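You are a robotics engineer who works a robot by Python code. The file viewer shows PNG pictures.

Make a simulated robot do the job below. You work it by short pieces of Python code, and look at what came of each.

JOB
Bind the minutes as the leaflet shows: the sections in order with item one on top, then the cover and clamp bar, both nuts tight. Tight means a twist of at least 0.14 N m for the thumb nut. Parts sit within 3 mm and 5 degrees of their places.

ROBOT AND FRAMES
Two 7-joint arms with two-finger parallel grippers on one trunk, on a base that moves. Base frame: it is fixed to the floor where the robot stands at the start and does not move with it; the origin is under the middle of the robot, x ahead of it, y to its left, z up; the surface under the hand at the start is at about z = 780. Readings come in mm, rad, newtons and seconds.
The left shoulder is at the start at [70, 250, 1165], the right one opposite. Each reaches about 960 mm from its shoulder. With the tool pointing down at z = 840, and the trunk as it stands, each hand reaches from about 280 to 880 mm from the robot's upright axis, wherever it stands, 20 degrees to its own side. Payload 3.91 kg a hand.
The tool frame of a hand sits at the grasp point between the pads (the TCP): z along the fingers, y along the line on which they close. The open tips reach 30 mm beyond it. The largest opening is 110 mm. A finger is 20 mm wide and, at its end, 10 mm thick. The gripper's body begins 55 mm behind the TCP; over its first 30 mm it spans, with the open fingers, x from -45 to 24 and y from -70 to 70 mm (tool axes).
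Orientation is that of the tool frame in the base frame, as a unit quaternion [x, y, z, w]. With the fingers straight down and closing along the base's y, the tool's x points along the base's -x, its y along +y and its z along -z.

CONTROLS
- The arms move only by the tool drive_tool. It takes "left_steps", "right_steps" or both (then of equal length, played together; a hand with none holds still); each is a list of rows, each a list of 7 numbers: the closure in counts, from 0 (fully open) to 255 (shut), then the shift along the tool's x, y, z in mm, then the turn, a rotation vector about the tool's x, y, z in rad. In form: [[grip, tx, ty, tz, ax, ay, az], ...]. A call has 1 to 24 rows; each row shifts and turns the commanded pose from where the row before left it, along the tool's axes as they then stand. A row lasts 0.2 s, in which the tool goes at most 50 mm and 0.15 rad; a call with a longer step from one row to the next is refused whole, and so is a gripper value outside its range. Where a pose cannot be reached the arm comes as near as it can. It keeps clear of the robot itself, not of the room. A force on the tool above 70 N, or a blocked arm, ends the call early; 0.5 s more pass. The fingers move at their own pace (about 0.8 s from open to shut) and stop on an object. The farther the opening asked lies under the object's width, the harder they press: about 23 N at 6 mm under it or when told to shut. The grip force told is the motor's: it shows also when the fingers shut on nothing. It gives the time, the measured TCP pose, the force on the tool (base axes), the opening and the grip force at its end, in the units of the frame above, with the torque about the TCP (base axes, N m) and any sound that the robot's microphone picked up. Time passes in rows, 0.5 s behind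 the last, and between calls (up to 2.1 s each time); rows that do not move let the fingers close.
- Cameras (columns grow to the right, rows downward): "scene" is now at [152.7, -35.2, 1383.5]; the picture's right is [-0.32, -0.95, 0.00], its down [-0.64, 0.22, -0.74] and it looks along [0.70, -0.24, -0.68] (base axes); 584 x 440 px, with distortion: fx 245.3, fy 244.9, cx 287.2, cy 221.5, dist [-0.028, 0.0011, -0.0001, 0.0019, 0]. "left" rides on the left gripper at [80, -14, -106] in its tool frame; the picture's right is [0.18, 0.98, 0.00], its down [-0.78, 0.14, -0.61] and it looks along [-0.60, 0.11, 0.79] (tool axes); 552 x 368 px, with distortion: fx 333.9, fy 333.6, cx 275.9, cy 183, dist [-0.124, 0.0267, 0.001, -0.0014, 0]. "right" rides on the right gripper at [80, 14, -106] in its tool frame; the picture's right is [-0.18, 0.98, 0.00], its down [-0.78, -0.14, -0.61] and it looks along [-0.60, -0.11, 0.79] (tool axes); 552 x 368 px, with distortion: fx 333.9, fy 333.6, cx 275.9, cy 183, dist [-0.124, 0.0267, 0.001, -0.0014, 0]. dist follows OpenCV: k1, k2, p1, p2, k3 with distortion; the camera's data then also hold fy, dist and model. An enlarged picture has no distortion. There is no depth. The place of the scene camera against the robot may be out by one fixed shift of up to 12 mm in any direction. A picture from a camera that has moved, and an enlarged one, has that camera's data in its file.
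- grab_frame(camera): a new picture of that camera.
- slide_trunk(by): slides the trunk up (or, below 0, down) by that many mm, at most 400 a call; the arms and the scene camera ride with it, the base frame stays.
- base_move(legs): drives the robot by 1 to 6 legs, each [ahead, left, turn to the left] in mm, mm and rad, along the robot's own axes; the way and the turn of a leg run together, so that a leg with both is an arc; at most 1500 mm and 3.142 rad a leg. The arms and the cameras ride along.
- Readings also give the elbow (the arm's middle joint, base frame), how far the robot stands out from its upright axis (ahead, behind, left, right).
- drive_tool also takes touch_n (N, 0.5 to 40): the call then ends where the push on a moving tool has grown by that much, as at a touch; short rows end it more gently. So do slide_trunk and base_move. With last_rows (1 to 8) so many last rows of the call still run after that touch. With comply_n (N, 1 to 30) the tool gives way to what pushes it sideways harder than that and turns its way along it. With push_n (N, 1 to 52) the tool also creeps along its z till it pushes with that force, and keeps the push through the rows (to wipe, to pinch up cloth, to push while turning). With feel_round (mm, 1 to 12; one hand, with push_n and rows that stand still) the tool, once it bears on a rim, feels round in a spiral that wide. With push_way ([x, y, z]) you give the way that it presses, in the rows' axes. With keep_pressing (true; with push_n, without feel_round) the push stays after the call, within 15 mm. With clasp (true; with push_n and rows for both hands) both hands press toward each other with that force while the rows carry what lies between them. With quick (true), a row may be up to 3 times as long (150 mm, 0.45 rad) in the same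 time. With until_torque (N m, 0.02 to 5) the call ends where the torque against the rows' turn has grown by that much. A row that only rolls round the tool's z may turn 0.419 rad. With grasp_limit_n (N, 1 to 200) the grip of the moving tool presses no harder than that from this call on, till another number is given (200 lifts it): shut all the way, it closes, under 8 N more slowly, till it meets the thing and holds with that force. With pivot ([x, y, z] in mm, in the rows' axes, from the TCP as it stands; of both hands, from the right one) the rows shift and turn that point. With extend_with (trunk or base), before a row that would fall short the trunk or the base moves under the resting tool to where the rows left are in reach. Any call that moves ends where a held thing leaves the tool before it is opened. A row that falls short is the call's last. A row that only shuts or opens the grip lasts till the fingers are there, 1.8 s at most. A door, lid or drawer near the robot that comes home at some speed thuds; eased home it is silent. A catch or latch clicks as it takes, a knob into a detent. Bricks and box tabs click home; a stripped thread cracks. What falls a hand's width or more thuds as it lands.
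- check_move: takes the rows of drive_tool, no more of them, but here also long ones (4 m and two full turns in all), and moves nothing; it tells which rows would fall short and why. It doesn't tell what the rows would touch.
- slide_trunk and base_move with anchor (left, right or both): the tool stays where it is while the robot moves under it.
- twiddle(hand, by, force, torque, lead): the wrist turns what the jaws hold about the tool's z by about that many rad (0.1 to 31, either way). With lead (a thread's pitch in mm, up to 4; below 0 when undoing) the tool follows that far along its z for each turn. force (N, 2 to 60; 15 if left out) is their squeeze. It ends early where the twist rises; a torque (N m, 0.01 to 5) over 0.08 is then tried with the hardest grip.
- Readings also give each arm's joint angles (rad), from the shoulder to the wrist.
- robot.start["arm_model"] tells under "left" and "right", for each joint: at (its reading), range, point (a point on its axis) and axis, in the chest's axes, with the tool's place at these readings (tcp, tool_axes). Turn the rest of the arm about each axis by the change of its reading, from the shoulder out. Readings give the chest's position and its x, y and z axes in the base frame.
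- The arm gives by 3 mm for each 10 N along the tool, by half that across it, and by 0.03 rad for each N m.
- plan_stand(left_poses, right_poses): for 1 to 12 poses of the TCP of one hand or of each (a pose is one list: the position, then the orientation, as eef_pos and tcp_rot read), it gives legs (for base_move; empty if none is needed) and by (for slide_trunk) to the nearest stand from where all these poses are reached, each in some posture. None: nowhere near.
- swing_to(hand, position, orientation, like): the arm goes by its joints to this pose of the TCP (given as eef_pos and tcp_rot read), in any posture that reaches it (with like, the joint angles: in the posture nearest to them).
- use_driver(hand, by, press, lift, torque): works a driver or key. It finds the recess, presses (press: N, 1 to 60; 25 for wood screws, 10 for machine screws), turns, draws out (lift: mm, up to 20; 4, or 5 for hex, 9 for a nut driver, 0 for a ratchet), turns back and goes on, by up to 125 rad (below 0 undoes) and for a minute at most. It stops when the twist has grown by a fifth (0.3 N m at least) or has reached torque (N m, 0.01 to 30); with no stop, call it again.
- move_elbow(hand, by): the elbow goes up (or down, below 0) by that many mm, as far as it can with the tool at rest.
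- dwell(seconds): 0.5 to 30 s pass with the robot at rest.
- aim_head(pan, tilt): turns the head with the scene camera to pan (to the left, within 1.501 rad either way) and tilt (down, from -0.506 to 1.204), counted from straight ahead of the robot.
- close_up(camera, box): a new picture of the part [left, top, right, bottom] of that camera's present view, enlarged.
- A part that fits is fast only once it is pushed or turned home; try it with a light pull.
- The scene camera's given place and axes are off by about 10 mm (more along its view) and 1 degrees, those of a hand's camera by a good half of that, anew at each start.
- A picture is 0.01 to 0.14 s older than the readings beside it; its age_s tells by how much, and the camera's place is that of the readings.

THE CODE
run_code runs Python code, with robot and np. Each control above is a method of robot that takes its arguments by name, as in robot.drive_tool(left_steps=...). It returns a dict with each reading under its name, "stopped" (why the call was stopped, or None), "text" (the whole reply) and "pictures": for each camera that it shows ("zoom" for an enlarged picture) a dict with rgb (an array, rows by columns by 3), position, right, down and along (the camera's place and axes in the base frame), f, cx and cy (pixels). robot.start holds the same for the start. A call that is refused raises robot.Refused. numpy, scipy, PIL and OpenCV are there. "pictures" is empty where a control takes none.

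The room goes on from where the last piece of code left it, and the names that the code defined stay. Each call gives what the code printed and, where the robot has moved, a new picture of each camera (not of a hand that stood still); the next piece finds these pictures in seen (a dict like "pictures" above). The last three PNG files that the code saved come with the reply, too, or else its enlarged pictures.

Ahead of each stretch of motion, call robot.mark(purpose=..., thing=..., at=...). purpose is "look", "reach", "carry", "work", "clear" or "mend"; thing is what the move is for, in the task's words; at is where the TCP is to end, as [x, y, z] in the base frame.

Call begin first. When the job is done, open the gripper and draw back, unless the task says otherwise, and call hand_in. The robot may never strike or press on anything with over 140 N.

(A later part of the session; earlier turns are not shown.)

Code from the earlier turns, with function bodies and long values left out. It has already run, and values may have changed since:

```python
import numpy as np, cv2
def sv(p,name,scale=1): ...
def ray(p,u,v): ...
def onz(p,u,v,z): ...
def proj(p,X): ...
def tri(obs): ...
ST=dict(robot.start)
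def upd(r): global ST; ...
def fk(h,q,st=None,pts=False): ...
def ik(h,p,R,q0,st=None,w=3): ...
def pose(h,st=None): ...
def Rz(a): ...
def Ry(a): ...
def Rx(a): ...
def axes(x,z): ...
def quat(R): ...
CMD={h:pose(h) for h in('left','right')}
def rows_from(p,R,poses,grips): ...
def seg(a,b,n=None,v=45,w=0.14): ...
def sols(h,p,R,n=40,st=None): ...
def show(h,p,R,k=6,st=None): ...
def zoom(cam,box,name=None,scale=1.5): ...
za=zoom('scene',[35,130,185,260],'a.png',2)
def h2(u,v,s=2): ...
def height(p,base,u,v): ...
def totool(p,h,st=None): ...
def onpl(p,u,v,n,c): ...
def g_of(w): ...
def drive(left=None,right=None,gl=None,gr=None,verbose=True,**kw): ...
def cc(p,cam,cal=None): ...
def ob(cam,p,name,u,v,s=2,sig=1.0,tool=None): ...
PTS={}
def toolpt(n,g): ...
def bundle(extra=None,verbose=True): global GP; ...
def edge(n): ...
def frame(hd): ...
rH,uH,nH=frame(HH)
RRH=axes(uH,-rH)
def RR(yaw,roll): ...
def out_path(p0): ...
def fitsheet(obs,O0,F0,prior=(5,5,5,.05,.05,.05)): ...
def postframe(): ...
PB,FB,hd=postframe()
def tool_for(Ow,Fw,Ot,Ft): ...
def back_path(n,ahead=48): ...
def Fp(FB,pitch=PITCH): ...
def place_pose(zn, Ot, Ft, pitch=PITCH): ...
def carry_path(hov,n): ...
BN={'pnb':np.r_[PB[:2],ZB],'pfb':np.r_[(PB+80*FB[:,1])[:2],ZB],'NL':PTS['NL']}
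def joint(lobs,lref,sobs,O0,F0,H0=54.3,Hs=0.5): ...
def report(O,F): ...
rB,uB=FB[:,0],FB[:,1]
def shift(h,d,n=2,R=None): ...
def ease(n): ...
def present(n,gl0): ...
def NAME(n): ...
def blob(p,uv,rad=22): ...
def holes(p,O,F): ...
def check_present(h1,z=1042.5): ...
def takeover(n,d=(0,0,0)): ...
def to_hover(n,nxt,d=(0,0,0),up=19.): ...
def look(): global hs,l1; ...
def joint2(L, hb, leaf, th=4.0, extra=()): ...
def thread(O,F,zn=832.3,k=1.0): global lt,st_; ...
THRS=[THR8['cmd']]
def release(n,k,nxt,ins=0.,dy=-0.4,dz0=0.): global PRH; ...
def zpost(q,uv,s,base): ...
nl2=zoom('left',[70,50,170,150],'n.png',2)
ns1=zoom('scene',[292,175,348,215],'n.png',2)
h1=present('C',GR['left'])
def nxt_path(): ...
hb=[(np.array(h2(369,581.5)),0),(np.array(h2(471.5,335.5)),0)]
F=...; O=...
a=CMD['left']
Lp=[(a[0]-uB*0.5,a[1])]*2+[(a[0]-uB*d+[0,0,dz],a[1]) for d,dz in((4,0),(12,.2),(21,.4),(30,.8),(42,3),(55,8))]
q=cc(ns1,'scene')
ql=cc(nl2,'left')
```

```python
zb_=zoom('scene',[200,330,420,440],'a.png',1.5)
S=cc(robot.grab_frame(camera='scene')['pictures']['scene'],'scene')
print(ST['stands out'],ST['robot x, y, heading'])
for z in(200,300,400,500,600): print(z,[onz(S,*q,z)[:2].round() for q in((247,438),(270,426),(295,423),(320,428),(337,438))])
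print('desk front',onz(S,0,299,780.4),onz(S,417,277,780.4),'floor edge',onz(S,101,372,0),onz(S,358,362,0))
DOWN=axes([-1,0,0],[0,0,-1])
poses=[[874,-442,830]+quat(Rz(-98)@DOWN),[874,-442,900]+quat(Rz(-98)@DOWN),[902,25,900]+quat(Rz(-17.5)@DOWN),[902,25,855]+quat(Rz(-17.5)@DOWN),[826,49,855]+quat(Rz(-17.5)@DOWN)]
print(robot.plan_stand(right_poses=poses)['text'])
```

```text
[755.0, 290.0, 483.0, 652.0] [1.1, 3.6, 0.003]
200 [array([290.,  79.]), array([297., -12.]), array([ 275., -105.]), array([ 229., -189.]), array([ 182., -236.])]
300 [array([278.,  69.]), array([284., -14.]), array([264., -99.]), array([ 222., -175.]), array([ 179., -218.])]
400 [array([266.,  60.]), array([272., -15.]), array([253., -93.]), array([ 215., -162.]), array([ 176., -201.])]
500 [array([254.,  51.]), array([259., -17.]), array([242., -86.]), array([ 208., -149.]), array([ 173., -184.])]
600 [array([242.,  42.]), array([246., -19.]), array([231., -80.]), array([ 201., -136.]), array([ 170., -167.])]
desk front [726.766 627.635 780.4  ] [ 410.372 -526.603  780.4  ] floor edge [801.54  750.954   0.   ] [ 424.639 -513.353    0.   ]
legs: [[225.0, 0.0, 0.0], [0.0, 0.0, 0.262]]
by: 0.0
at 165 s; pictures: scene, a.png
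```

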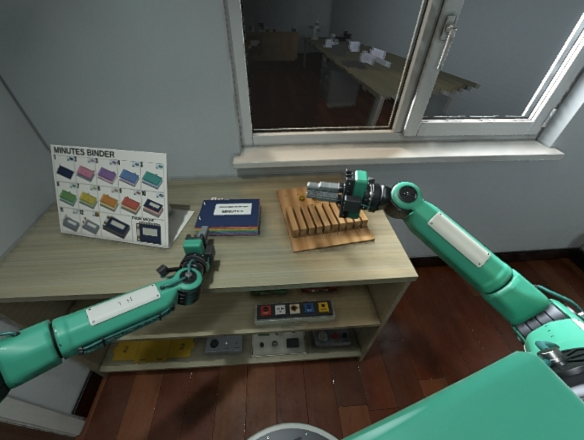

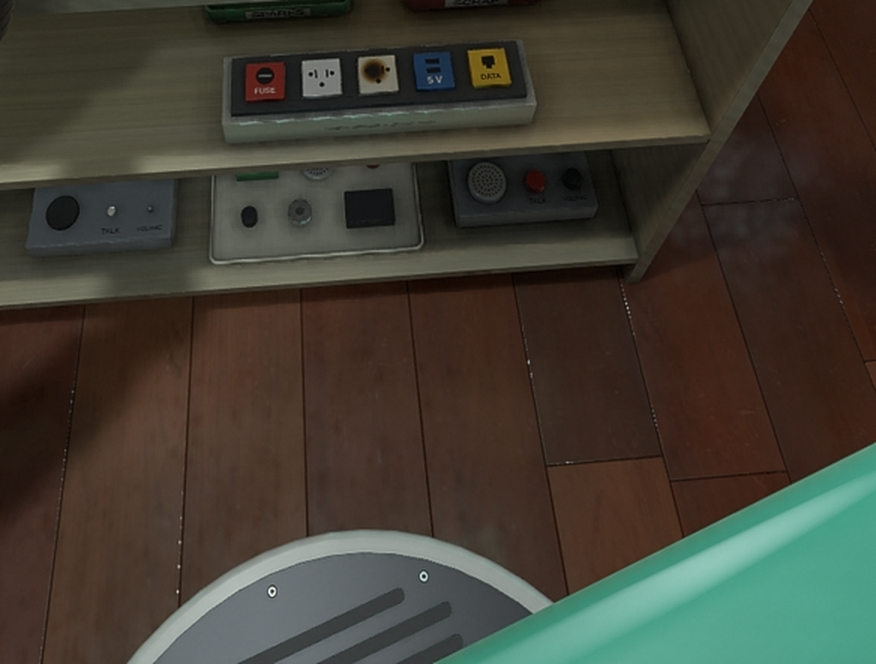

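```python
def simst(x,y,h):
    s=dict(ST); R=Rz(np.degrees(h)); s['chest position']=(R@np.array([3,0,1165.])+[x,y,0]).tolist(); s['chest axes']=R.T.tolist(); return s
s2=simst(192,22,0.2)
for nm,p,yaw in(('bar camL',[874,-442,832],-98),('bar camR',[874,-442,832],82),('posts',[864,37,853],-17.5),('near',[826,49,860],-17.5),('far',[902,25,860],-17.5),('far 60',[902,25,860],60),('nut',[854,-338,822],-8)):
    print(nm); 
    for m,q,el in [t for t in sols('right',np.array(p,float),Rz(yaw)@DOWN,n=25,st=s2) if t[1][5]>0][:3]: print('  %.2f'%m,q,el.round())
print(ik('left',*CMD['left'],ST['left_joint angles'],s2))
```

```text
bar camL
  0.75 [ 1.384  1.213 -1.703  1.341 -1.563  1.26  -1.101] [ 534. -537. 1135.]
  0.74 [ 1.47   1.207 -1.824  1.341 -1.523  1.227 -1.102] [ 538. -536. 1146.]
  0.62 [ 1.062  1.202 -1.248  1.341 -1.708  1.383 -1.109] [ 523. -538. 1094.]
bar camR
  0.55 [ 0.895  1.172 -0.999  1.341 -1.795  1.457  2.019] [ 518. -535. 1068.]
  0.42 [ 1.688  1.171 -2.146  1.341 -1.406  1.132  2.029] [ 548. -529. 1176.]
  0.42 [ 0.676  1.083 -0.628  1.341 -1.958  1.59   1.977] [ 512. -522. 1022.]
posts
  0.71 [ 1.515  0.432 -1.815  1.382 -1.567  1.3   -1.681] [ 702. -281. 1142.]
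  0.52 [ 1.324  0.448 -1.509  1.382 -1.777  1.486 -1.7  ] [ 691. -289. 1078.]
  0.35 [ 1.75   0.328 -2.215  1.382 -1.252  1.043 -1.726] [ 703. -244. 1224.]
near
  0.00 [ 1.971  0.136 -2.566  1.508 -0.897  0.771 -1.774] [ 682. -176. 1307.]
  0.00 [ 1.971  0.136 -2.566  1.508 -0.897  0.771 -1.774] [ 682. -176. 1307.]
  0.00 [ 1.971  0.136 -2.566  1.508 -0.897  0.771 -1.774] [ 682. -176. 1307.]
far
  0.67 [ 1.5    0.417 -1.773  1.252 -1.557  1.333 -1.797] [ 703. -275. 1137.]
  0.57 [ 1.396  0.427 -1.59   1.252 -1.691  1.436 -1.802] [ 698. -280. 1102.]
  0.27 [ 1.089  0.352 -1.037  1.252 -2.112  1.735 -1.904] [ 670. -259. 1000.]
far 60
  0.05 [ 0.879  0.152 -0.559  1.252 -2.582  1.956  2.802] [ 630. -194.  927.]
  0.00 [ 0.806 -0.401  0.298  1.252  2.609  1.964  2.15 ] [555.  -4. 924.]
  0.00 [ 1.834  0.228 -2.433  1.252 -0.968  0.954  3.002] [ 699. -208. 1255.]
nut
  0.49 [ 1.634  1.111 -2.075  1.539 -1.522  1.128 -2.393] [ 568. -513. 1170.]
  0.36 [ 1.723  1.085 -2.208  1.539 -1.47   1.076 -2.397] [ 574. -507. 1186.]
  0.35 [ 0.63   0.984 -0.613  1.539 -2.037  1.655 -2.505] [ 521. -499.  990.]
(array([ 0.896,  0.345, -1.731,  1.875, -0.716, -1.133,  0.128]), np.float64(0.02092261437118559))
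at 165 s; pictures: none, as the robot has not moved
```

```python
q=cc(za,'scene')
BR=onz(q,*h2(1000,803),781);BL=onz(q,*h2(258,702),781);e=(BL-BR)/np.linalg.norm(BL-BR)
TRc=onpl(q,*h2(984,178),e,e@BR);TLc=onpl(q,*h2(177,107),e,e@BL)
print(BR,BL,e,TRc,TLc,np.linalg.norm(TRc-BR),np.linalg.norm(TLc-BL))
print('foot',PTS['leaf'],(PTS['leaf']-BR)@e)
for nm,P_ in(('near',BN['pnb']),('far',BN['pfb'])):
    for z in(850,900,930,960,1000,TRc[2]):
        X=BR+(TRc-BR)*(z-BR[2])/(TRc[2]-BR[2]); d=X[:2]-P_[:2]; print(nm,round(z),X.round(),np.linalg.norm(d).round(),np.degrees(np.arctan2(d[1],d[0])).round())
```

```text
[769.377 165.519 781.   ] [973.816 538.611 781.   ] [0.481 0.877 0.   ] [ 903.801   91.861 1040.951] [1107.85   465.166 1042.599] 301.77807238717315 302.9744165212134
foot [932.862  71.96  781.617] -3.4868565031118575
near 850 [805. 146. 850.] 99.0 102.0
near 900 [831. 132. 900.] 83.0 86.0
near 930 [846. 123. 930.] 77.0 74.0
near 960 [862. 115. 960.] 75.0 61.0
near 1000 [ 883.  103. 1000.] 79.0 44.0
near 1041 [ 904.   92. 1041.] 89.0 29.0
far 850 [805. 146. 850.] 155.0 129.0
far 900 [831. 132. 900.] 128.0 124.0
far 930 [846. 123. 930.] 113.0 119.0
far 960 [862. 115. 960.] 98.0 114.0
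far 1000 [ 883.  103. 1000.] 81.0 104.0
far 1041 [ 904.   92. 1041.] 67.0 88.0
at 165 s; pictures: none, as the robot has not moved
```

```python
robot.mark(purpose='reach',thing='clamp bar',at=[874,-442,830])
r=upd(robot.base_move(legs=[[190,0,0.2]],anchor='left')); print(r['text'])
for h in CMD: CMD[h]=pose(h)
S1=robot.grab_frame(camera='scene')['pictures']['scene']; sv(S1,'a.png',2)
```

```text
time_s: 169.5
left_eef_pos: [724.2, 41.4, 844.1]
left_tcp_rot: [0.588, 0.436, 0.405, 0.548]
left_force: [-0.3, 0.9, 1.4]
left_ft_torque: [0.03, 0.0, 0.0]
left_grip_width: 6.5
left_finger_force: 0.1
left_joint angles: [0.904, 0.354, -1.733, 1.88, -0.719, -1.131, 0.133]
left_elbow: [474.0, 456.9, 925.5]
right_eef_pos: [806.4, -121.3, 1040.1]
right_tcp_rot: [-0.695, 0.114, -0.11, 0.701]
right_force: [0.1, 0.3, 0.6]
right_ft_torque: [0.01, 0.02, 0.02]
right_grip_width: 12.8
right_finger_force: 0.0
right_joint angles: [0.258, 0.915, -0.194, 1.965, 2.147, -0.67, -2.601]
right_elbow: [451.0, -504.9, 930.3]
trunk travel left (down, up): [-601.0, 339.0]
robot x, y, heading: [187.4, 16.2, 0.202]
stands out: [607.0, 290.0, 436.0, 652.0]
chest position: [193.8, 18.7, 1166.0]
chest axes: [[0.9797, 0.2005, -0.0037], [-0.2005, 0.9797, 0.0013], [0.0039, -0.0005, 1.0]]
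head pan, tilt: [-0.33, 0.742]
at 170 s; pictures: scene, right, a.png
```

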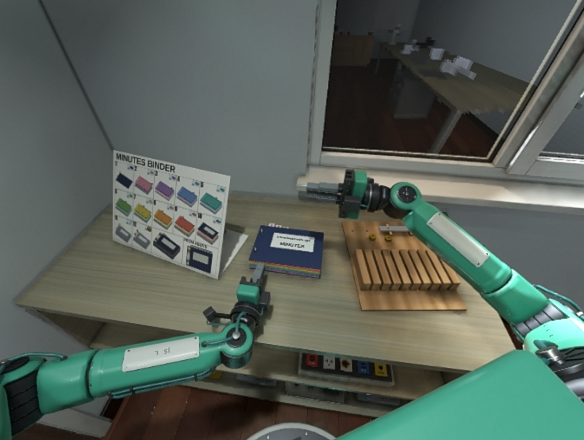

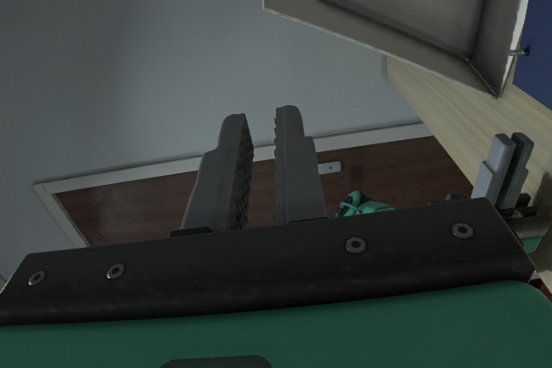

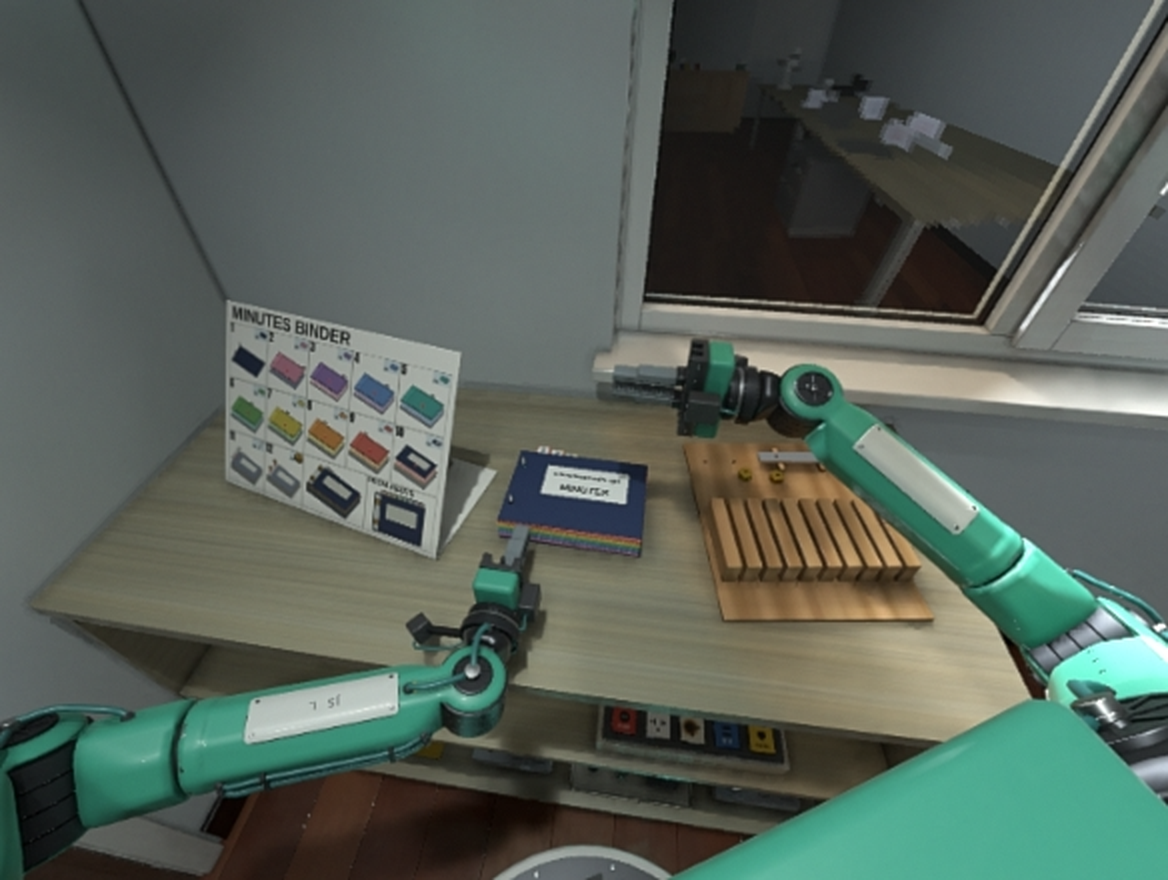

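```python
STb=dict(ST)
p1=zoom('scene',[205,165,285,285],'a.png',2)
p2=zoom('scene',[240,218,290,270],'b.png',2)
p3=zoom('scene',[360,215,420,250],'c.png',2)
for p,ns in((p1,{'TR':TRc,'BR':BR}),(p2,{'pnt':PTS['pnt'],'pft':PTS['pft'],'leaf':PTS['leaf']}),(p3,{'n1':[854.35,-338.25,802.6],'n2':[841.1,-387.9,802.4],'h1':[879.6,-402.3,805.6]})):
    for n,X in ns.items(): print(n,(proj(cc(p,'scene'),X)+.5)*2-.5)
Rb=Rz(82)@DOWN; pb=np.array([874,-442,915.])
q1,e=ik('right',pb,Rb,[1.3,1.2,-1.6,1.3,1.5,-1.3,-1.1]);print(q1,e)
q0=np.array(ST['right_joint angles'])
for t in np.linspace(0,1,7):
    p,R,P=fk('right',q0+(q1-q0)*t,pts=True); print(p.round(),R[:,2],P[3].round(),P[5].round(),(p+R@[85,14,-120]).round())
```

```text
TR [479.786  80.756]
BR [384.184 838.452]
pnt [415.978 498.796]
pft [529.208 180.946]
leaf [308.237 297.206]
n1 [259.615 512.083]
n2 [568.167 540.584]
h1 [556.106 362.071]
[ 1.424  1.256 -1.535  1.404  1.543 -1.461 -1.081] 0.007832322010108713
[ 802. -121. 1042.] [0.313 0.95  0.005] [ 451. -503.  932.] [ 743. -302. 1041.] [ 845. -262. 1027.]
[ 817. -108. 1003.] [ 0.212  0.95  -0.227] [ 489. -507.  965.] [ 777. -288. 1047.] [ 869. -246. 1002.]
[ 835. -123.  964.] [ 0.148  0.869 -0.472] [ 516. -512. 1003.] [ 807. -288. 1053.] [ 886. -260.  981.]
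[ 855. -169.  931.] [ 0.116  0.711 -0.694] [ 532. -520. 1043.] [ 833. -304. 1062.] [ 896. -305.  971.]
[ 873. -242.  910.] [ 0.098  0.493 -0.865] [ 538. -528. 1081.] [ 855. -336. 1074.] [ 895. -372.  977.]
[ 882. -337.  905.] [ 0.067  0.244 -0.968] [ 534. -539. 1116.] [ 869. -383. 1089.] [ 880. -449. 1001.]
[ 874. -442.  915.] [-0. -0. -1.] [ 522. -550. 1146.] [ 874. -442. 1105.] [ 848. -524. 1035.]
at 170 s; pictures: a.png, b.png, c.png
```

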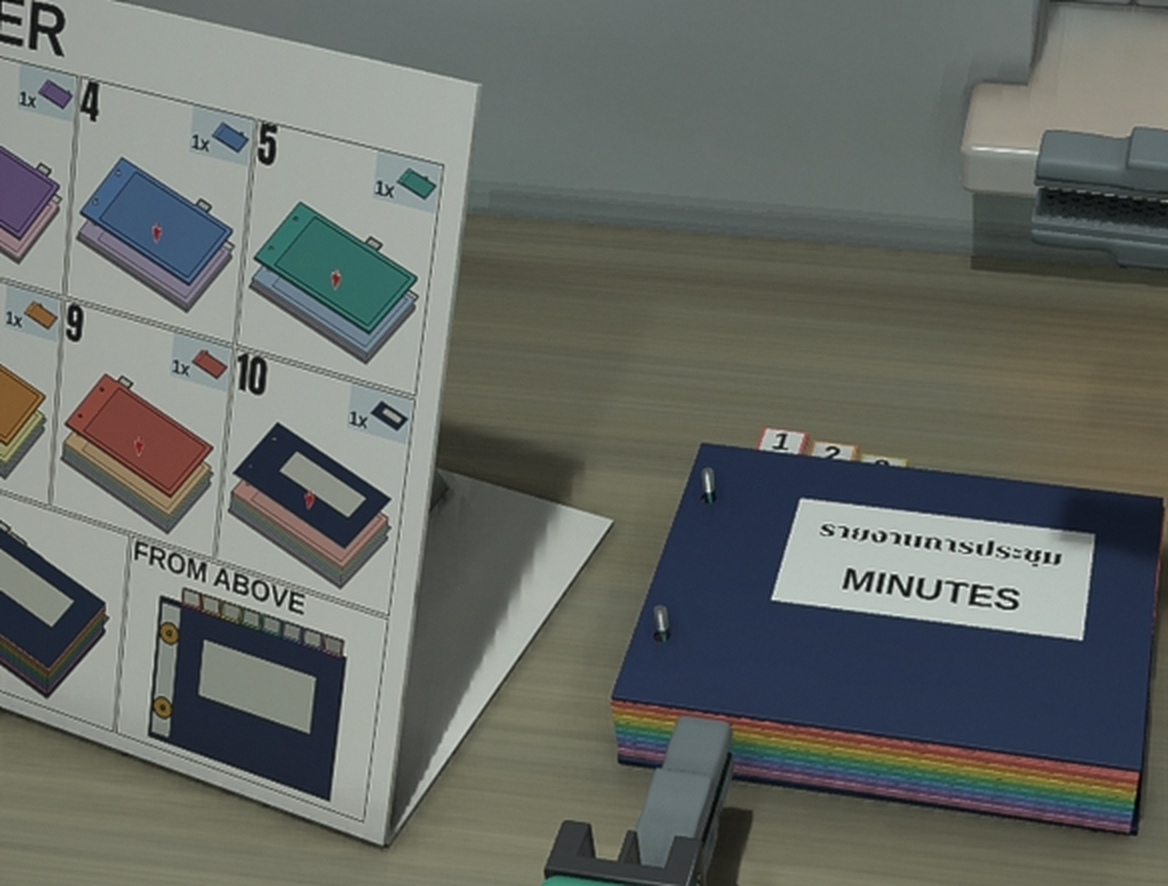

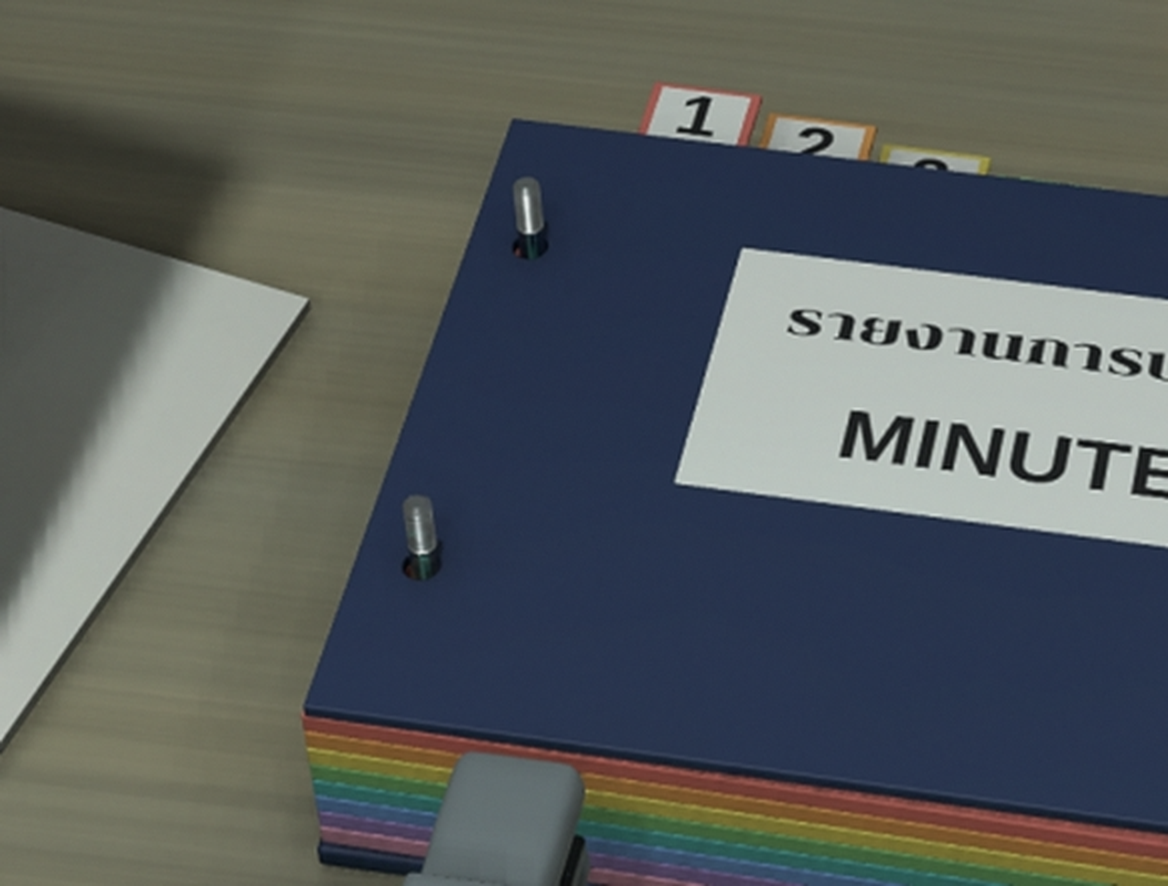

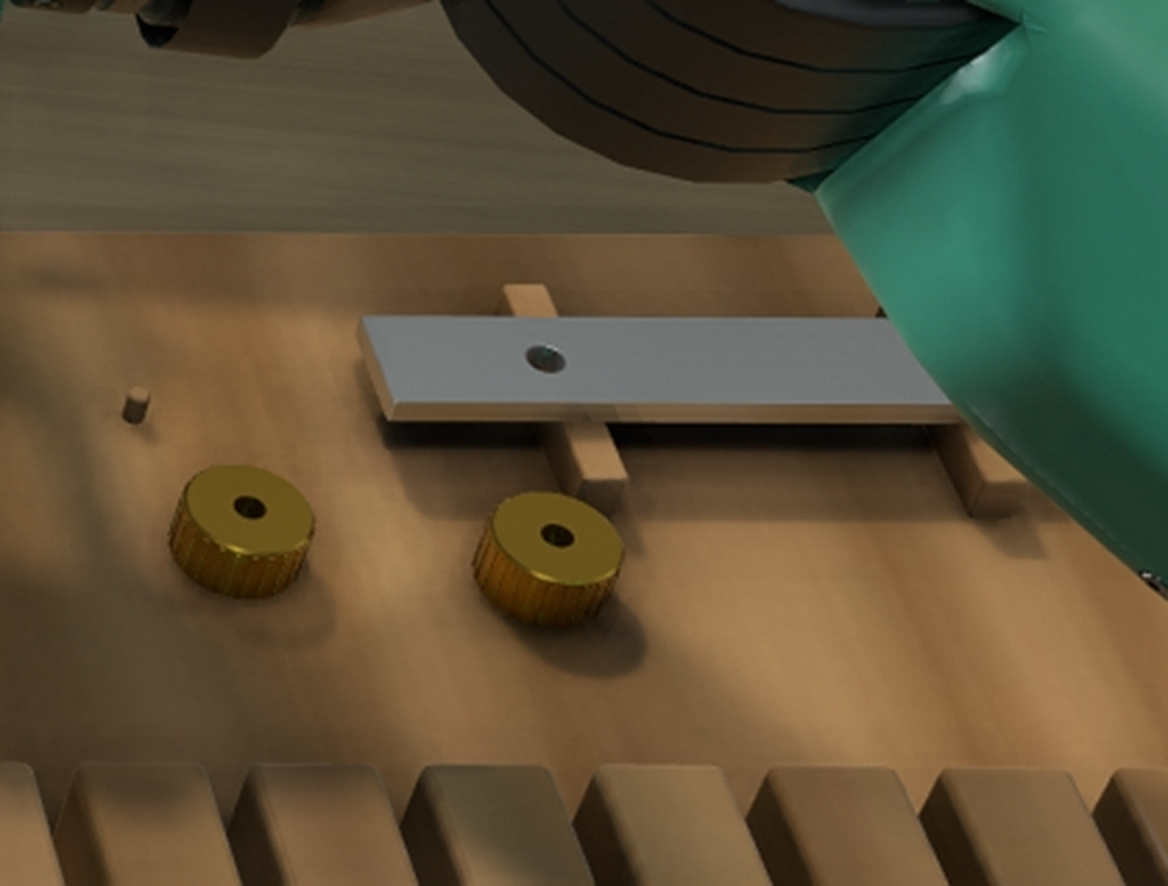

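```python
qa,qb=cc(ns1,'scene'),cc(p3,'scene')
for nm,a_,b_ in(('nut1',(209,493),(250,507)),('nut2',(479,482),(557,536)),('barh1',(468,340),(545,358)),('bar NL',(334,392),(396,403)),('bar FL',(307,326),(361,317)),('bar NLb',(335,411),(391,420))):
    print(nm,tri([(qa,*h2(*a_)),(qb,*h2(*b_))]))
pb=np.array([873,-440.5,925.])
q1,e=ik('right',pb,Rb,q1)
robot.mark(purpose='reach',thing='clamp bar',at=[873,-440.5,829])
r=upd(robot.swing_to(hand='right',position=pb.tolist(),orientation=quat(Rb),like=q1.tolist())); print(r['text'])
CMD['right']=(pb,Rb)
STc=dict(ST)
b1=zoom('right',[120,0,420,230],'a.png',2)
```

```text
nut1 (array([ 862.033, -341.555,  795.633]), [0.25, 0.25])
nut2 (array([ 848.949, -391.915,  794.983]), [0.3, 0.3])
barh1 (array([ 888.021, -406.549,  798.166]), [0.36, 0.36])
bar NL (array([ 879.387, -374.438,  799.481]), [0.16, 0.16])
bar FL (array([ 902.042, -377.983,  798.699]), [0.47, 0.47])
bar NLb (array([ 880.541, -375.493,  793.89 ]), [0.14, 0.14])
time_s: 172.8
left_eef_pos: [723.8, 41.3, 844.5]
left_tcp_rot: [0.588, 0.436, 0.405, 0.548]
left_force: [0.0, 0.5, -0.3]
left_ft_torque: [0.01, 0.02, 0.0]
left_grip_width: 6.5
left_finger_force: 0.1
left_joint angles: [0.901, 0.356, -1.735, 1.878, -0.724, -1.129, 0.136]
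left_elbow: [474.5, 456.7, 928.3]
right_eef_pos: [873.7, -441.0, 924.4]
right_tcp_rot: [-0.655, 0.756, 0.001, -0.001]
right_force: [-0.1, 0.4, 0.2]
right_ft_torque: [-0.01, 0.01, -0.01]
right_grip_width: 12.8
right_finger_force: 0.2
right_joint angles: [1.356, 1.264, -1.417, 1.424, 1.513, -1.508, -1.07]
right_elbow: [519.0, -554.5, 1144.0]
trunk travel left (down, up): [-601.0, 339.0]
robot x, y, heading: [187.3, 16.2, 0.202]
stands out: [640.0, 290.0, 436.0, 693.0]
chest position: [193.2, 17.2, 1166.5]
chest axes: [[0.9797, 0.2004, -0.0035], [-0.2004, 0.9797, 0.0018], [0.0037, -0.001, 1.0]]
head pan, tilt: [-0.33, 0.742]
at 173 s; pictures: scene, right, a.png
```

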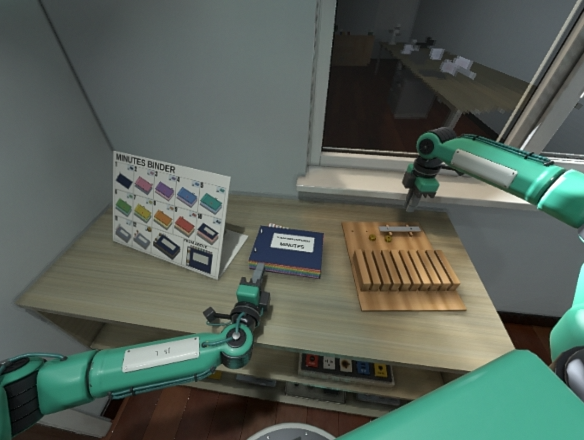

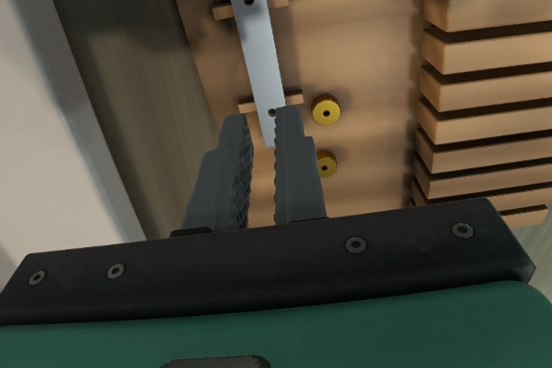

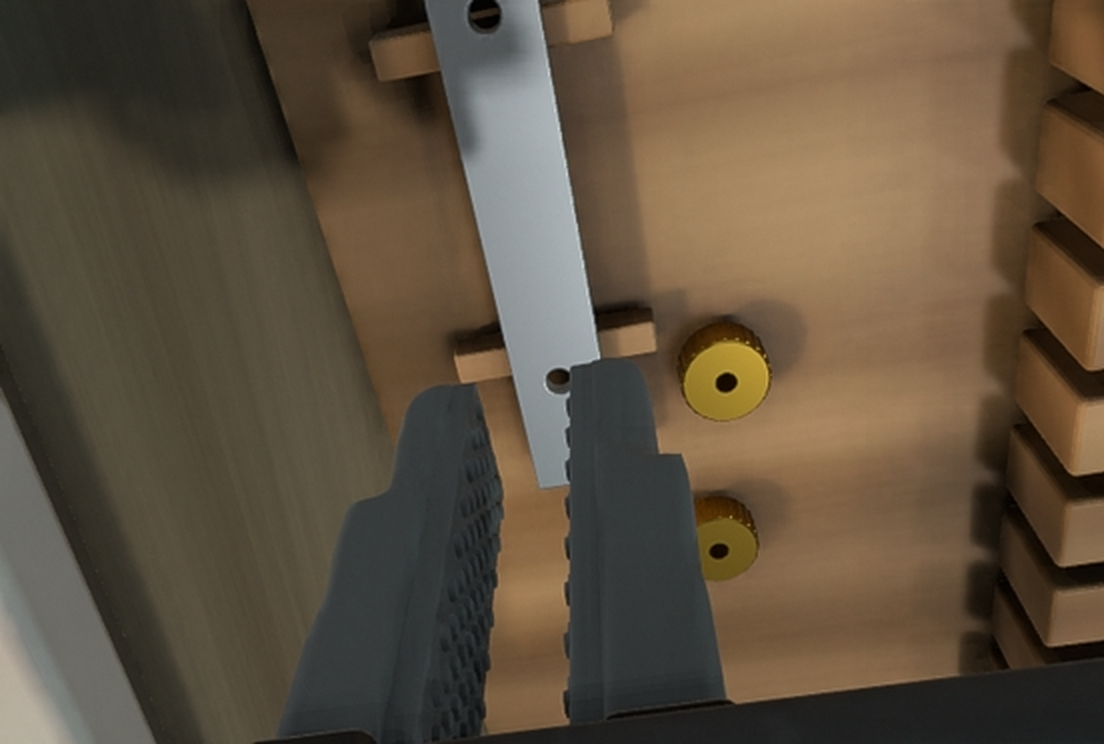

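```python
qr=cc(b1,'right')
for nm,a_,b_,c_ in(('nut1',(209,493),(250,507),(719,551)),('nut2',(479,482),(557,536),(726,382)),('barh1',(468,340),(545,358),(559,380)),('barh2',(859,294),None,(485,15)),('bar FL',(307,326),(361,317),(540,488))):
    print(nm,tri([(qa,*h2(*a_)),(qr,*h2(*c_))]),tri([(qb,*h2(*b_)),(qr,*h2(*c_))]) if b_ else '')
for z in(800,802,804,806):
    A,B=onz(qr,*h2(559,380),z),onz(qr,*h2(485,15),z); print(z,(A+B)/2,np.linalg.norm(A-B),np.degrees(np.arctan2(*(A-B)[[1,0]])))
A,B=onz(qr,*h2(559,380),803),onz(qr,*h2(485,15),803); cb=(A+B)/2
drive(right=seg(CMD['right'],(np.array([cb[0],cb[1],852.]),Rb),n=4),gr=g_of(36))
b2=zoom('right',[150,0,390,215],'a.png',2); STd=dict(ST)
p3b=zoom('scene',[375,195,435,245],'b.png',2)
```

```text
nut1 (array([ 857.799, -339.212,  800.124]), [0.77, 0.77]) (array([ 858.177, -338.57 ,  800.051]), [0.19, 0.19])
nut2 (array([ 844.449, -388.984,  799.754]), [0.81, 0.81]) (array([ 844.868, -388.322,  799.644]), [0.13, 0.13])
barh1 (array([ 883.199, -403.763,  802.857]), [0.59, 0.59]) (array([ 883.718, -403.057,  802.453]), [0.03, 0.03])
barh2 (array([ 871.878, -482.68 ,  802.875]), [0.8, 0.8]) 
bar FL (array([ 897.877, -375.888,  802.889]), [0.56, 0.56]) (array([ 898.39 , -375.065,  802.233]), [0.08, 0.08])
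800 [ 878.41  -441.806  800.   ] 80.57327868997105 81.8818608335229
802 [ 878.128 -442.401  802.   ] 79.87415229528327 81.88186083352288
804 [ 877.846 -442.996  804.   ] 79.17502590059547 81.88186083352288
806 [ 877.563 -443.591  806.   ] 78.47589950590768 81.88186083352294
right t 174.7 stop None pos [ 878.7 -442.3  852.3] err [0.713 0.399 0.3  ] rot err [ 0.09  0.08 -0.03] F [0.0, 0.4, -0.3] T [0.0, 0.0, 0.01] w 35.7 0.1 q [1.297, 1.225, -1.508, 1.361, 1.52, -1.36, -1.091]
  >> ["right joints allow a turn about the tool's z of: [4.014, -1.92]"]
at 175 s; pictures: scene, right, a.png, b.png
```

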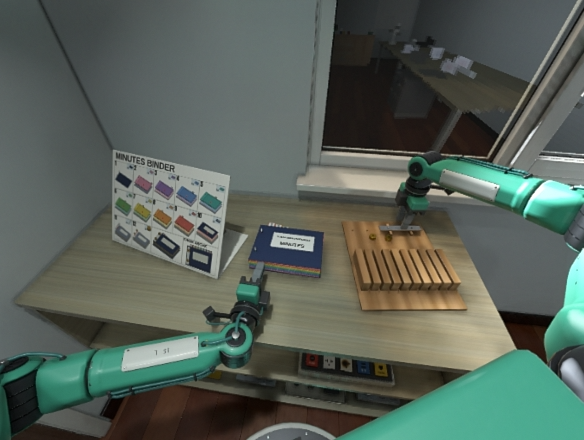

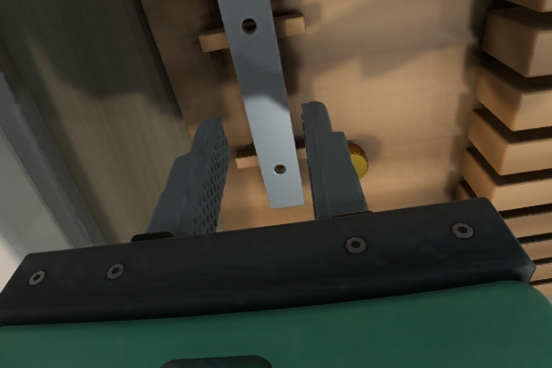

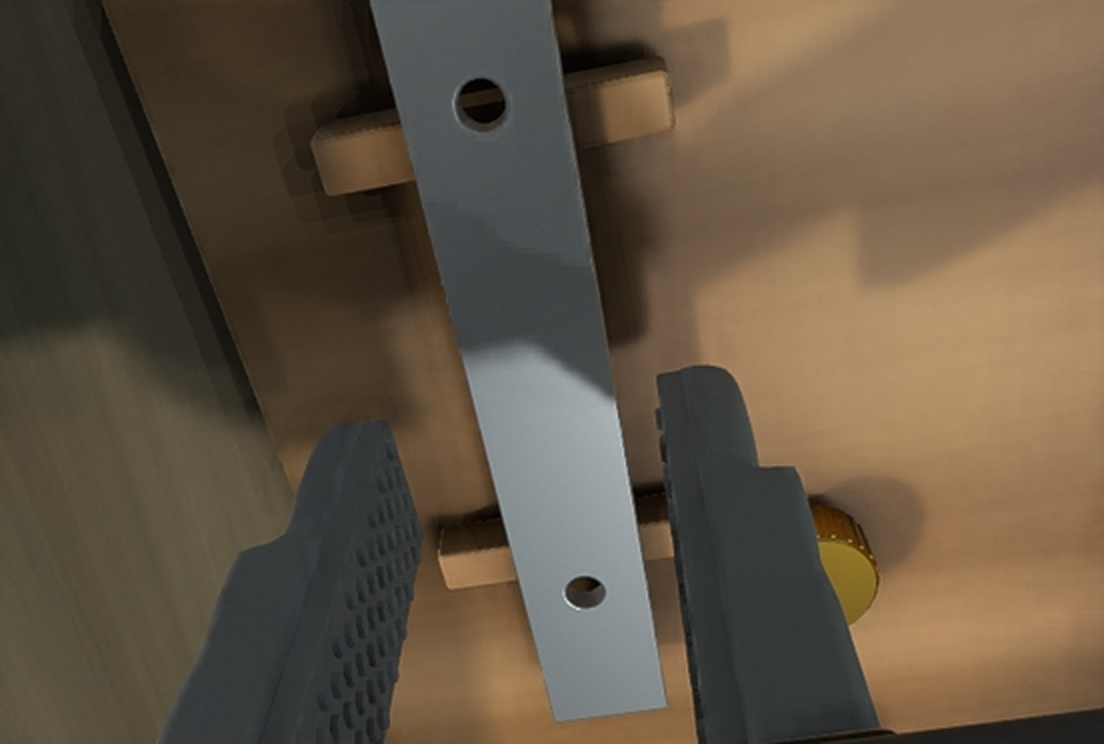

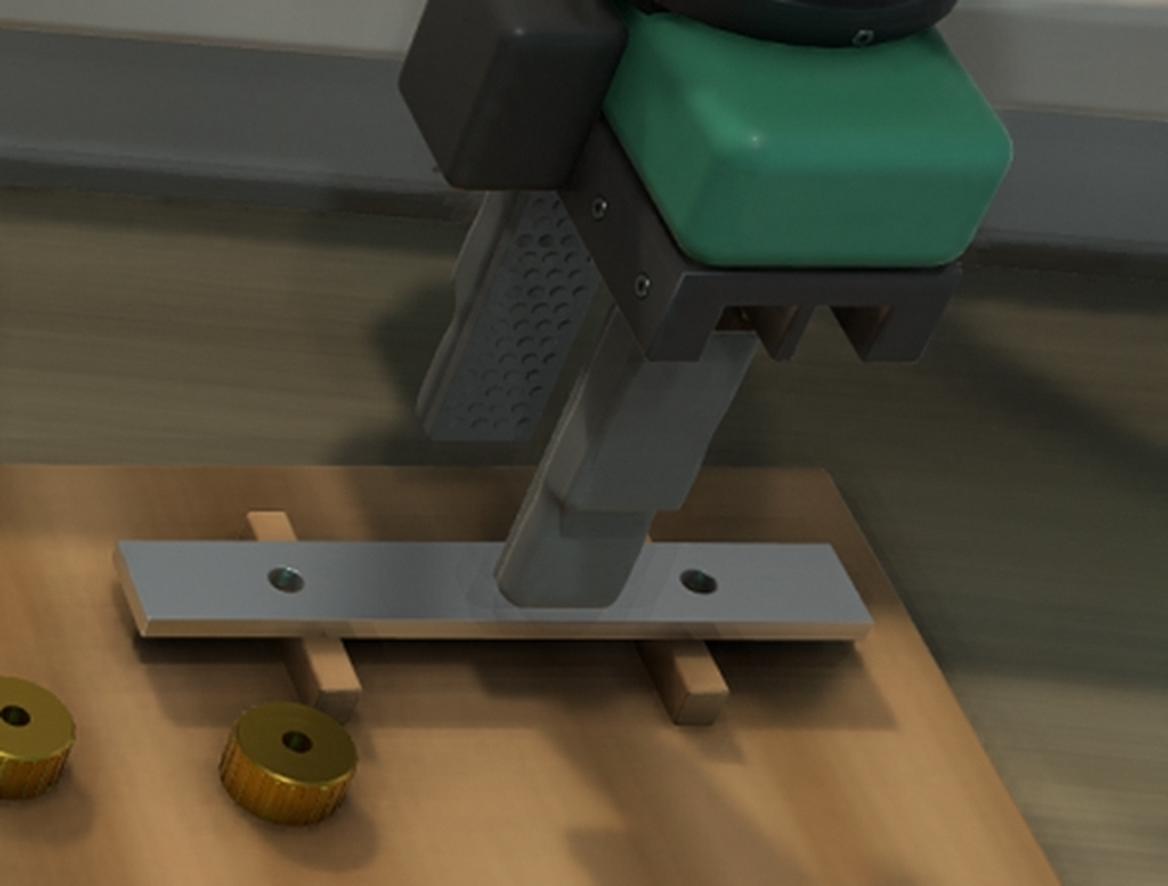

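```python
qr=cc(b2,'right'); tr=totool(qr,'right'); qs=cc(p3b,'scene'); ts=totool(qs,'right')
for z in(48,50,52):
    A,B=onz(tr,*h2(585,592),z),onz(tr,*h2(482,105),z); print(z,(A+B)/2,np.linalg.norm(A-B),A-B, 'width',np.linalg.norm(onz(tr,*h2(556,721),z)-onz(tr,*h2(667,707),z)))
print('tri',tri([(tr,*h2(585,592)),(ts,*h2(286,579))]),tri([(tr,*h2(482,105)),(ts,*h2(698,581))]))
print('tip tri',tri([(tr,*h2(387,421)),(ts,*h2(528,440))]),tri([(tr,*h2(421,543)),(ts,*h2(432,440))]))
print('tips by right cam',onz(tr,*h2(387,421),30),onz(tr,*h2(658,376),30),onz(tr,*h2(421,543),30))
X=tri([(tr,*h2(585,592)),(ts,*h2(286,579))])[0]
c0=onz(ts,*h2(148,620),X[2]); print('thick',height(ts,c0,*h2(144,636))[0]-c0)
```

```text
48 [ 0.666  1.756 48.   ] 79.53754051875039 [-79.537   0.155   0.   ] width 21.39833911416167
50 [-0.264  1.534 50.   ] 80.56599859691934 [-80.566   0.157   0.   ] width 21.675029775927484
52 [-1.194  1.312 52.   ] 81.59445667508831 [-81.594   0.159   0.   ] width 21.951720437693297
tri (array([-39.527,   1.801,  48.644]), [0.05, 0.05]) (array([40.242,  1.576, 48.925]), [0.0, 0.0])
tip tri (array([  7.667, -17.874,  29.672]), [0.22, 0.22]) (array([-11.551, -17.67 ,  28.856]), [0.85, 0.85])
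tips by right cam [  7.35 -18.15  30.  ] [ 7.451 19.391 30.   ] [-12.929 -18.725  30.   ]
thick [0.277 0.147 4.198]
at 175 s; pictures: none, as the robot has not moved
```

```python
a=CMD['right']; t=a[0]+a[1]@[1.5,1.1,0]+[0,0,-24.7]
drive(right=seg(a,(t,Rb),n=2))
r=drive(right=[CMD['right']],gr=255)
b3=zoom('right',[150,10,390,225],'a.png',2)
p3c=zoom('scene',[375,205,425,245],'b.png',2)
```

```text
right t 175.6 stop None pos [ 877.4 -443.6  825.7] err [ 0.711  0.431 -1.6  ] rot err [ 0.09  0.08 -0.03] F [0.5, 0.2, 0.7] T [0.0, 0.01, 0.01] w 35.7 0.0 q [1.253, 1.213, -1.511, 1.342, 1.517, -1.312, -1.096]
  >> ["right joints allow a turn about the tool's z of: [4.014, -1.92]"]
right t 176.1 stop None pos [ 876.9 -444.2  827.5] err [ 0.211 -0.169  0.2  ] rot err [ 0.1   0.24 -0.03] F [0.1, -0.1, 0.2] T [0.03, -0.03, -0.01] w 20.9 22.8 q [1.255, 1.213, -1.511, 1.34, 1.518, -1.314, -1.1]
  >> ['left_mean force: [-0.36, 0.16, 0.05]', 'right_mean force: [0.22, -0.23, -0.38]', "right joints allow a turn about the tool's z of: [4.014, -1.92]"]
at 176 s; pictures: scene, right, a.png, b.png
```

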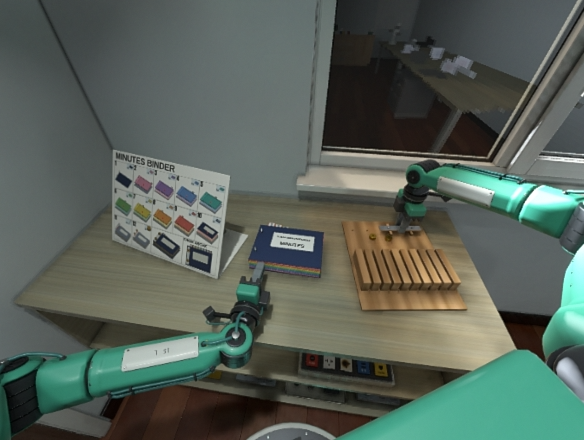

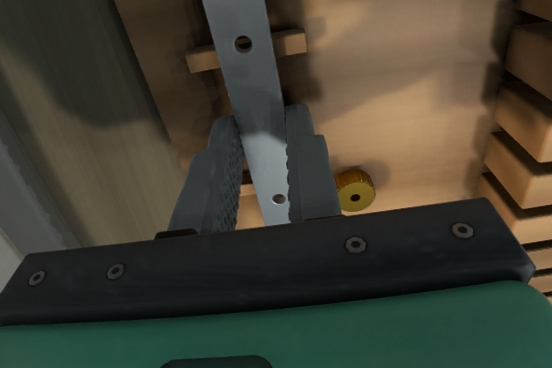

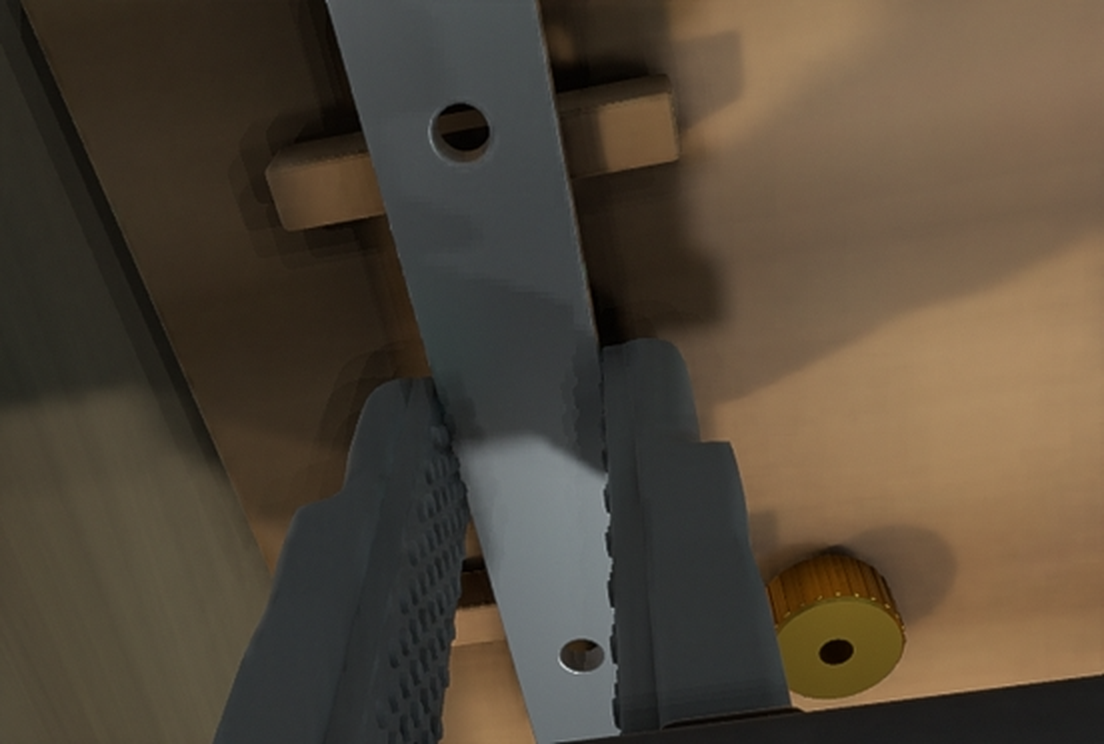

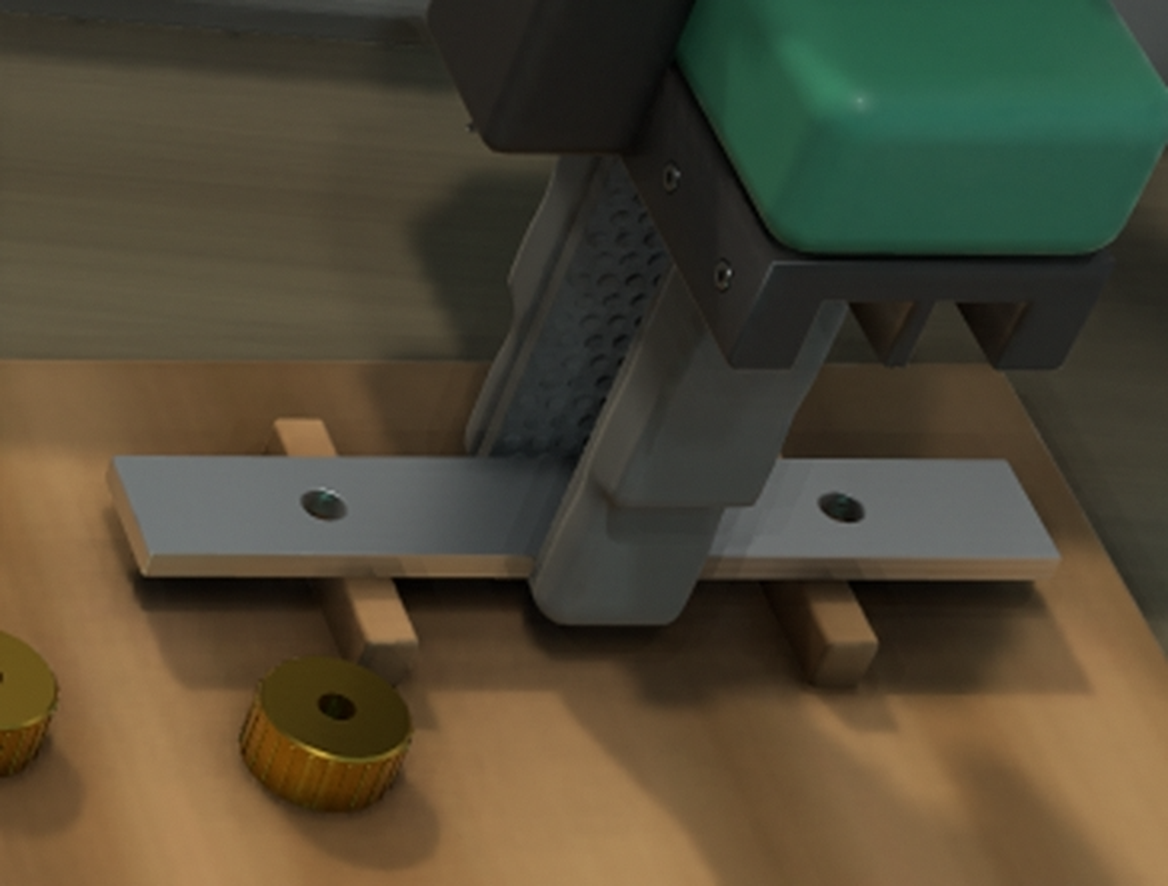

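```python
tr=totool(cc(b3,'right'),'right'); ts=totool(cc(p3c,'scene'),'right')
A=tri([(tr,*h2(582,656)),(ts,*h2(324,504))]);B=tri([(tr,*h2(462,133)),(ts,*h2(842,507))]);print(A,B,np.linalg.norm(A[0]-B[0]))
bA,bB=A[0],B[0]   # tool -x hole (goes on the near post), +x hole (far post)
yawb=np.degrees(np.arctan2((bB-bA)[1],(bB-bA)[0])); print(yawb)
Rpl=Rz(hd+180)@DOWN@Rz(-yawb); print(Rpl[:,0],uB)
mid=PB+40*uB
cbar=(bA+bB)/2
pl=mid+[0,0,845+4.2]-Rpl@cbar; print(pl)
def arc(a,b,top,n,lift=0.0):
    S=seg(a,b,n=1000); out=[(a[0]+[0,0,10],a[1]),(a[0]+[0,0,30],a[1])]
    z0=a[0][2]+30
    for s in ease(n):
        z=top-(top-z0)*max(0,1-s/0.12)**2-(top-b[0][2])*max(0,(s-0.7)/0.3)**2
        p=a[0]+(b[0]-a[0])*s; p[2]=z
        out.append((p,S[max(0,int(round(s*1000))-1)][1]))
    return out
P=arc(CMD['right'],(pl,Rpl),888,16)
print([p.round() for p,R in P])
print(robot.check_move(right_steps=rows_from(*CMD['right'],P,[255]*24))['text'])
```

```text
(array([-41.381,   0.238,  24.121]), [0.15, 0.15]) (array([38.704,  0.11 , 24.393]), [0.22, 0.22]) 80.085501244363
-0.09163696897021574
[ 0.953 -0.302  0.   ] [ 0.954 -0.301  0.   ]
[865.196  36.795 873.457]
[array([ 877., -444.,  837.]), array([ 877., -444.,  857.]), array([ 877., -439.,  863.]), array([ 876., -423.,  875.]), array([ 876., -400.,  886.]), array([ 875., -369.,  888.]), array([ 874., -333.,  888.]), array([ 873., -292.,  888.]), array([ 872., -248.,  888.]), array([ 871., -204.,  888.]), array([ 870., -159.,  888.]), array([ 869., -115.,  888.]), array([868., -75., 887.]), array([867., -38., 885.]), array([866.,  -8., 881.]), array([866.,  16., 877.]), array([865.,  31., 875.]), array([865.,  37., 873.])]
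every row is in reach
at 176 s; pictures: scene
```

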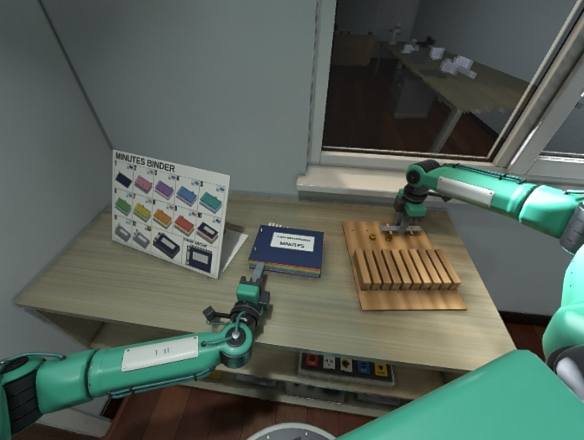

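```python
sill=tri([(cc(h1,'scene'),*h2(390,203)),(cc(p1,'scene'),*h2(963,148))]); print(sill)
nd=np.array([0.9645,-0.2643,0]); print('sill front X_d',sill[0]@nd)
print([(int((p+R@[100,14,-125])@nd),int((p+R@[80,14,-100])[2])) for p,R in P])
```

```text
(array([1078.194, -115.501,  874.563]), [0.53, 0.53])
sill front X_d 1070.444678828528
[(961, 937), (961, 957), (961, 962), (961, 975), (962, 986), (962, 988), (962, 988), (961, 988), (960, 988), (958, 988), (954, 988), (950, 988), (945, 987), (939, 984), (933, 981), (928, 977), (925, 974), (924, 973)]
at 176 s; pictures: none, as the robot has not moved
```

```python
robot.mark(purpose='carry',thing='clamp bar, onto the posts',at=(pl-[0,0,21]).tolist())
r=drive(right=P,gr=255)
b4=zoom('right',[170,10,350,225],'a.png',2)
l4=zoom('left',[235,0,345,75],'b.png',2)
s4=zoom('scene',[235,215,285,265],'c.png',2)
```

```text
right t 180.7 stop None pos [865.3  36.  874.3] err [ 0.104 -0.795  0.843] rot err [0.24 0.08 0.11] F [0.0, -0.5, -0.5] T [-0.02, -0.01, 0.01] w 20.9 23.2 q [1.382, 0.454, -1.534, 1.401, 1.412, -1.492, -1.684]
  >> ["right joints allow a turn about the tool's z of: [4.712, -1.222]"]
at 181 s; pictures: scene, right, a.png, b.png, c.png
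```

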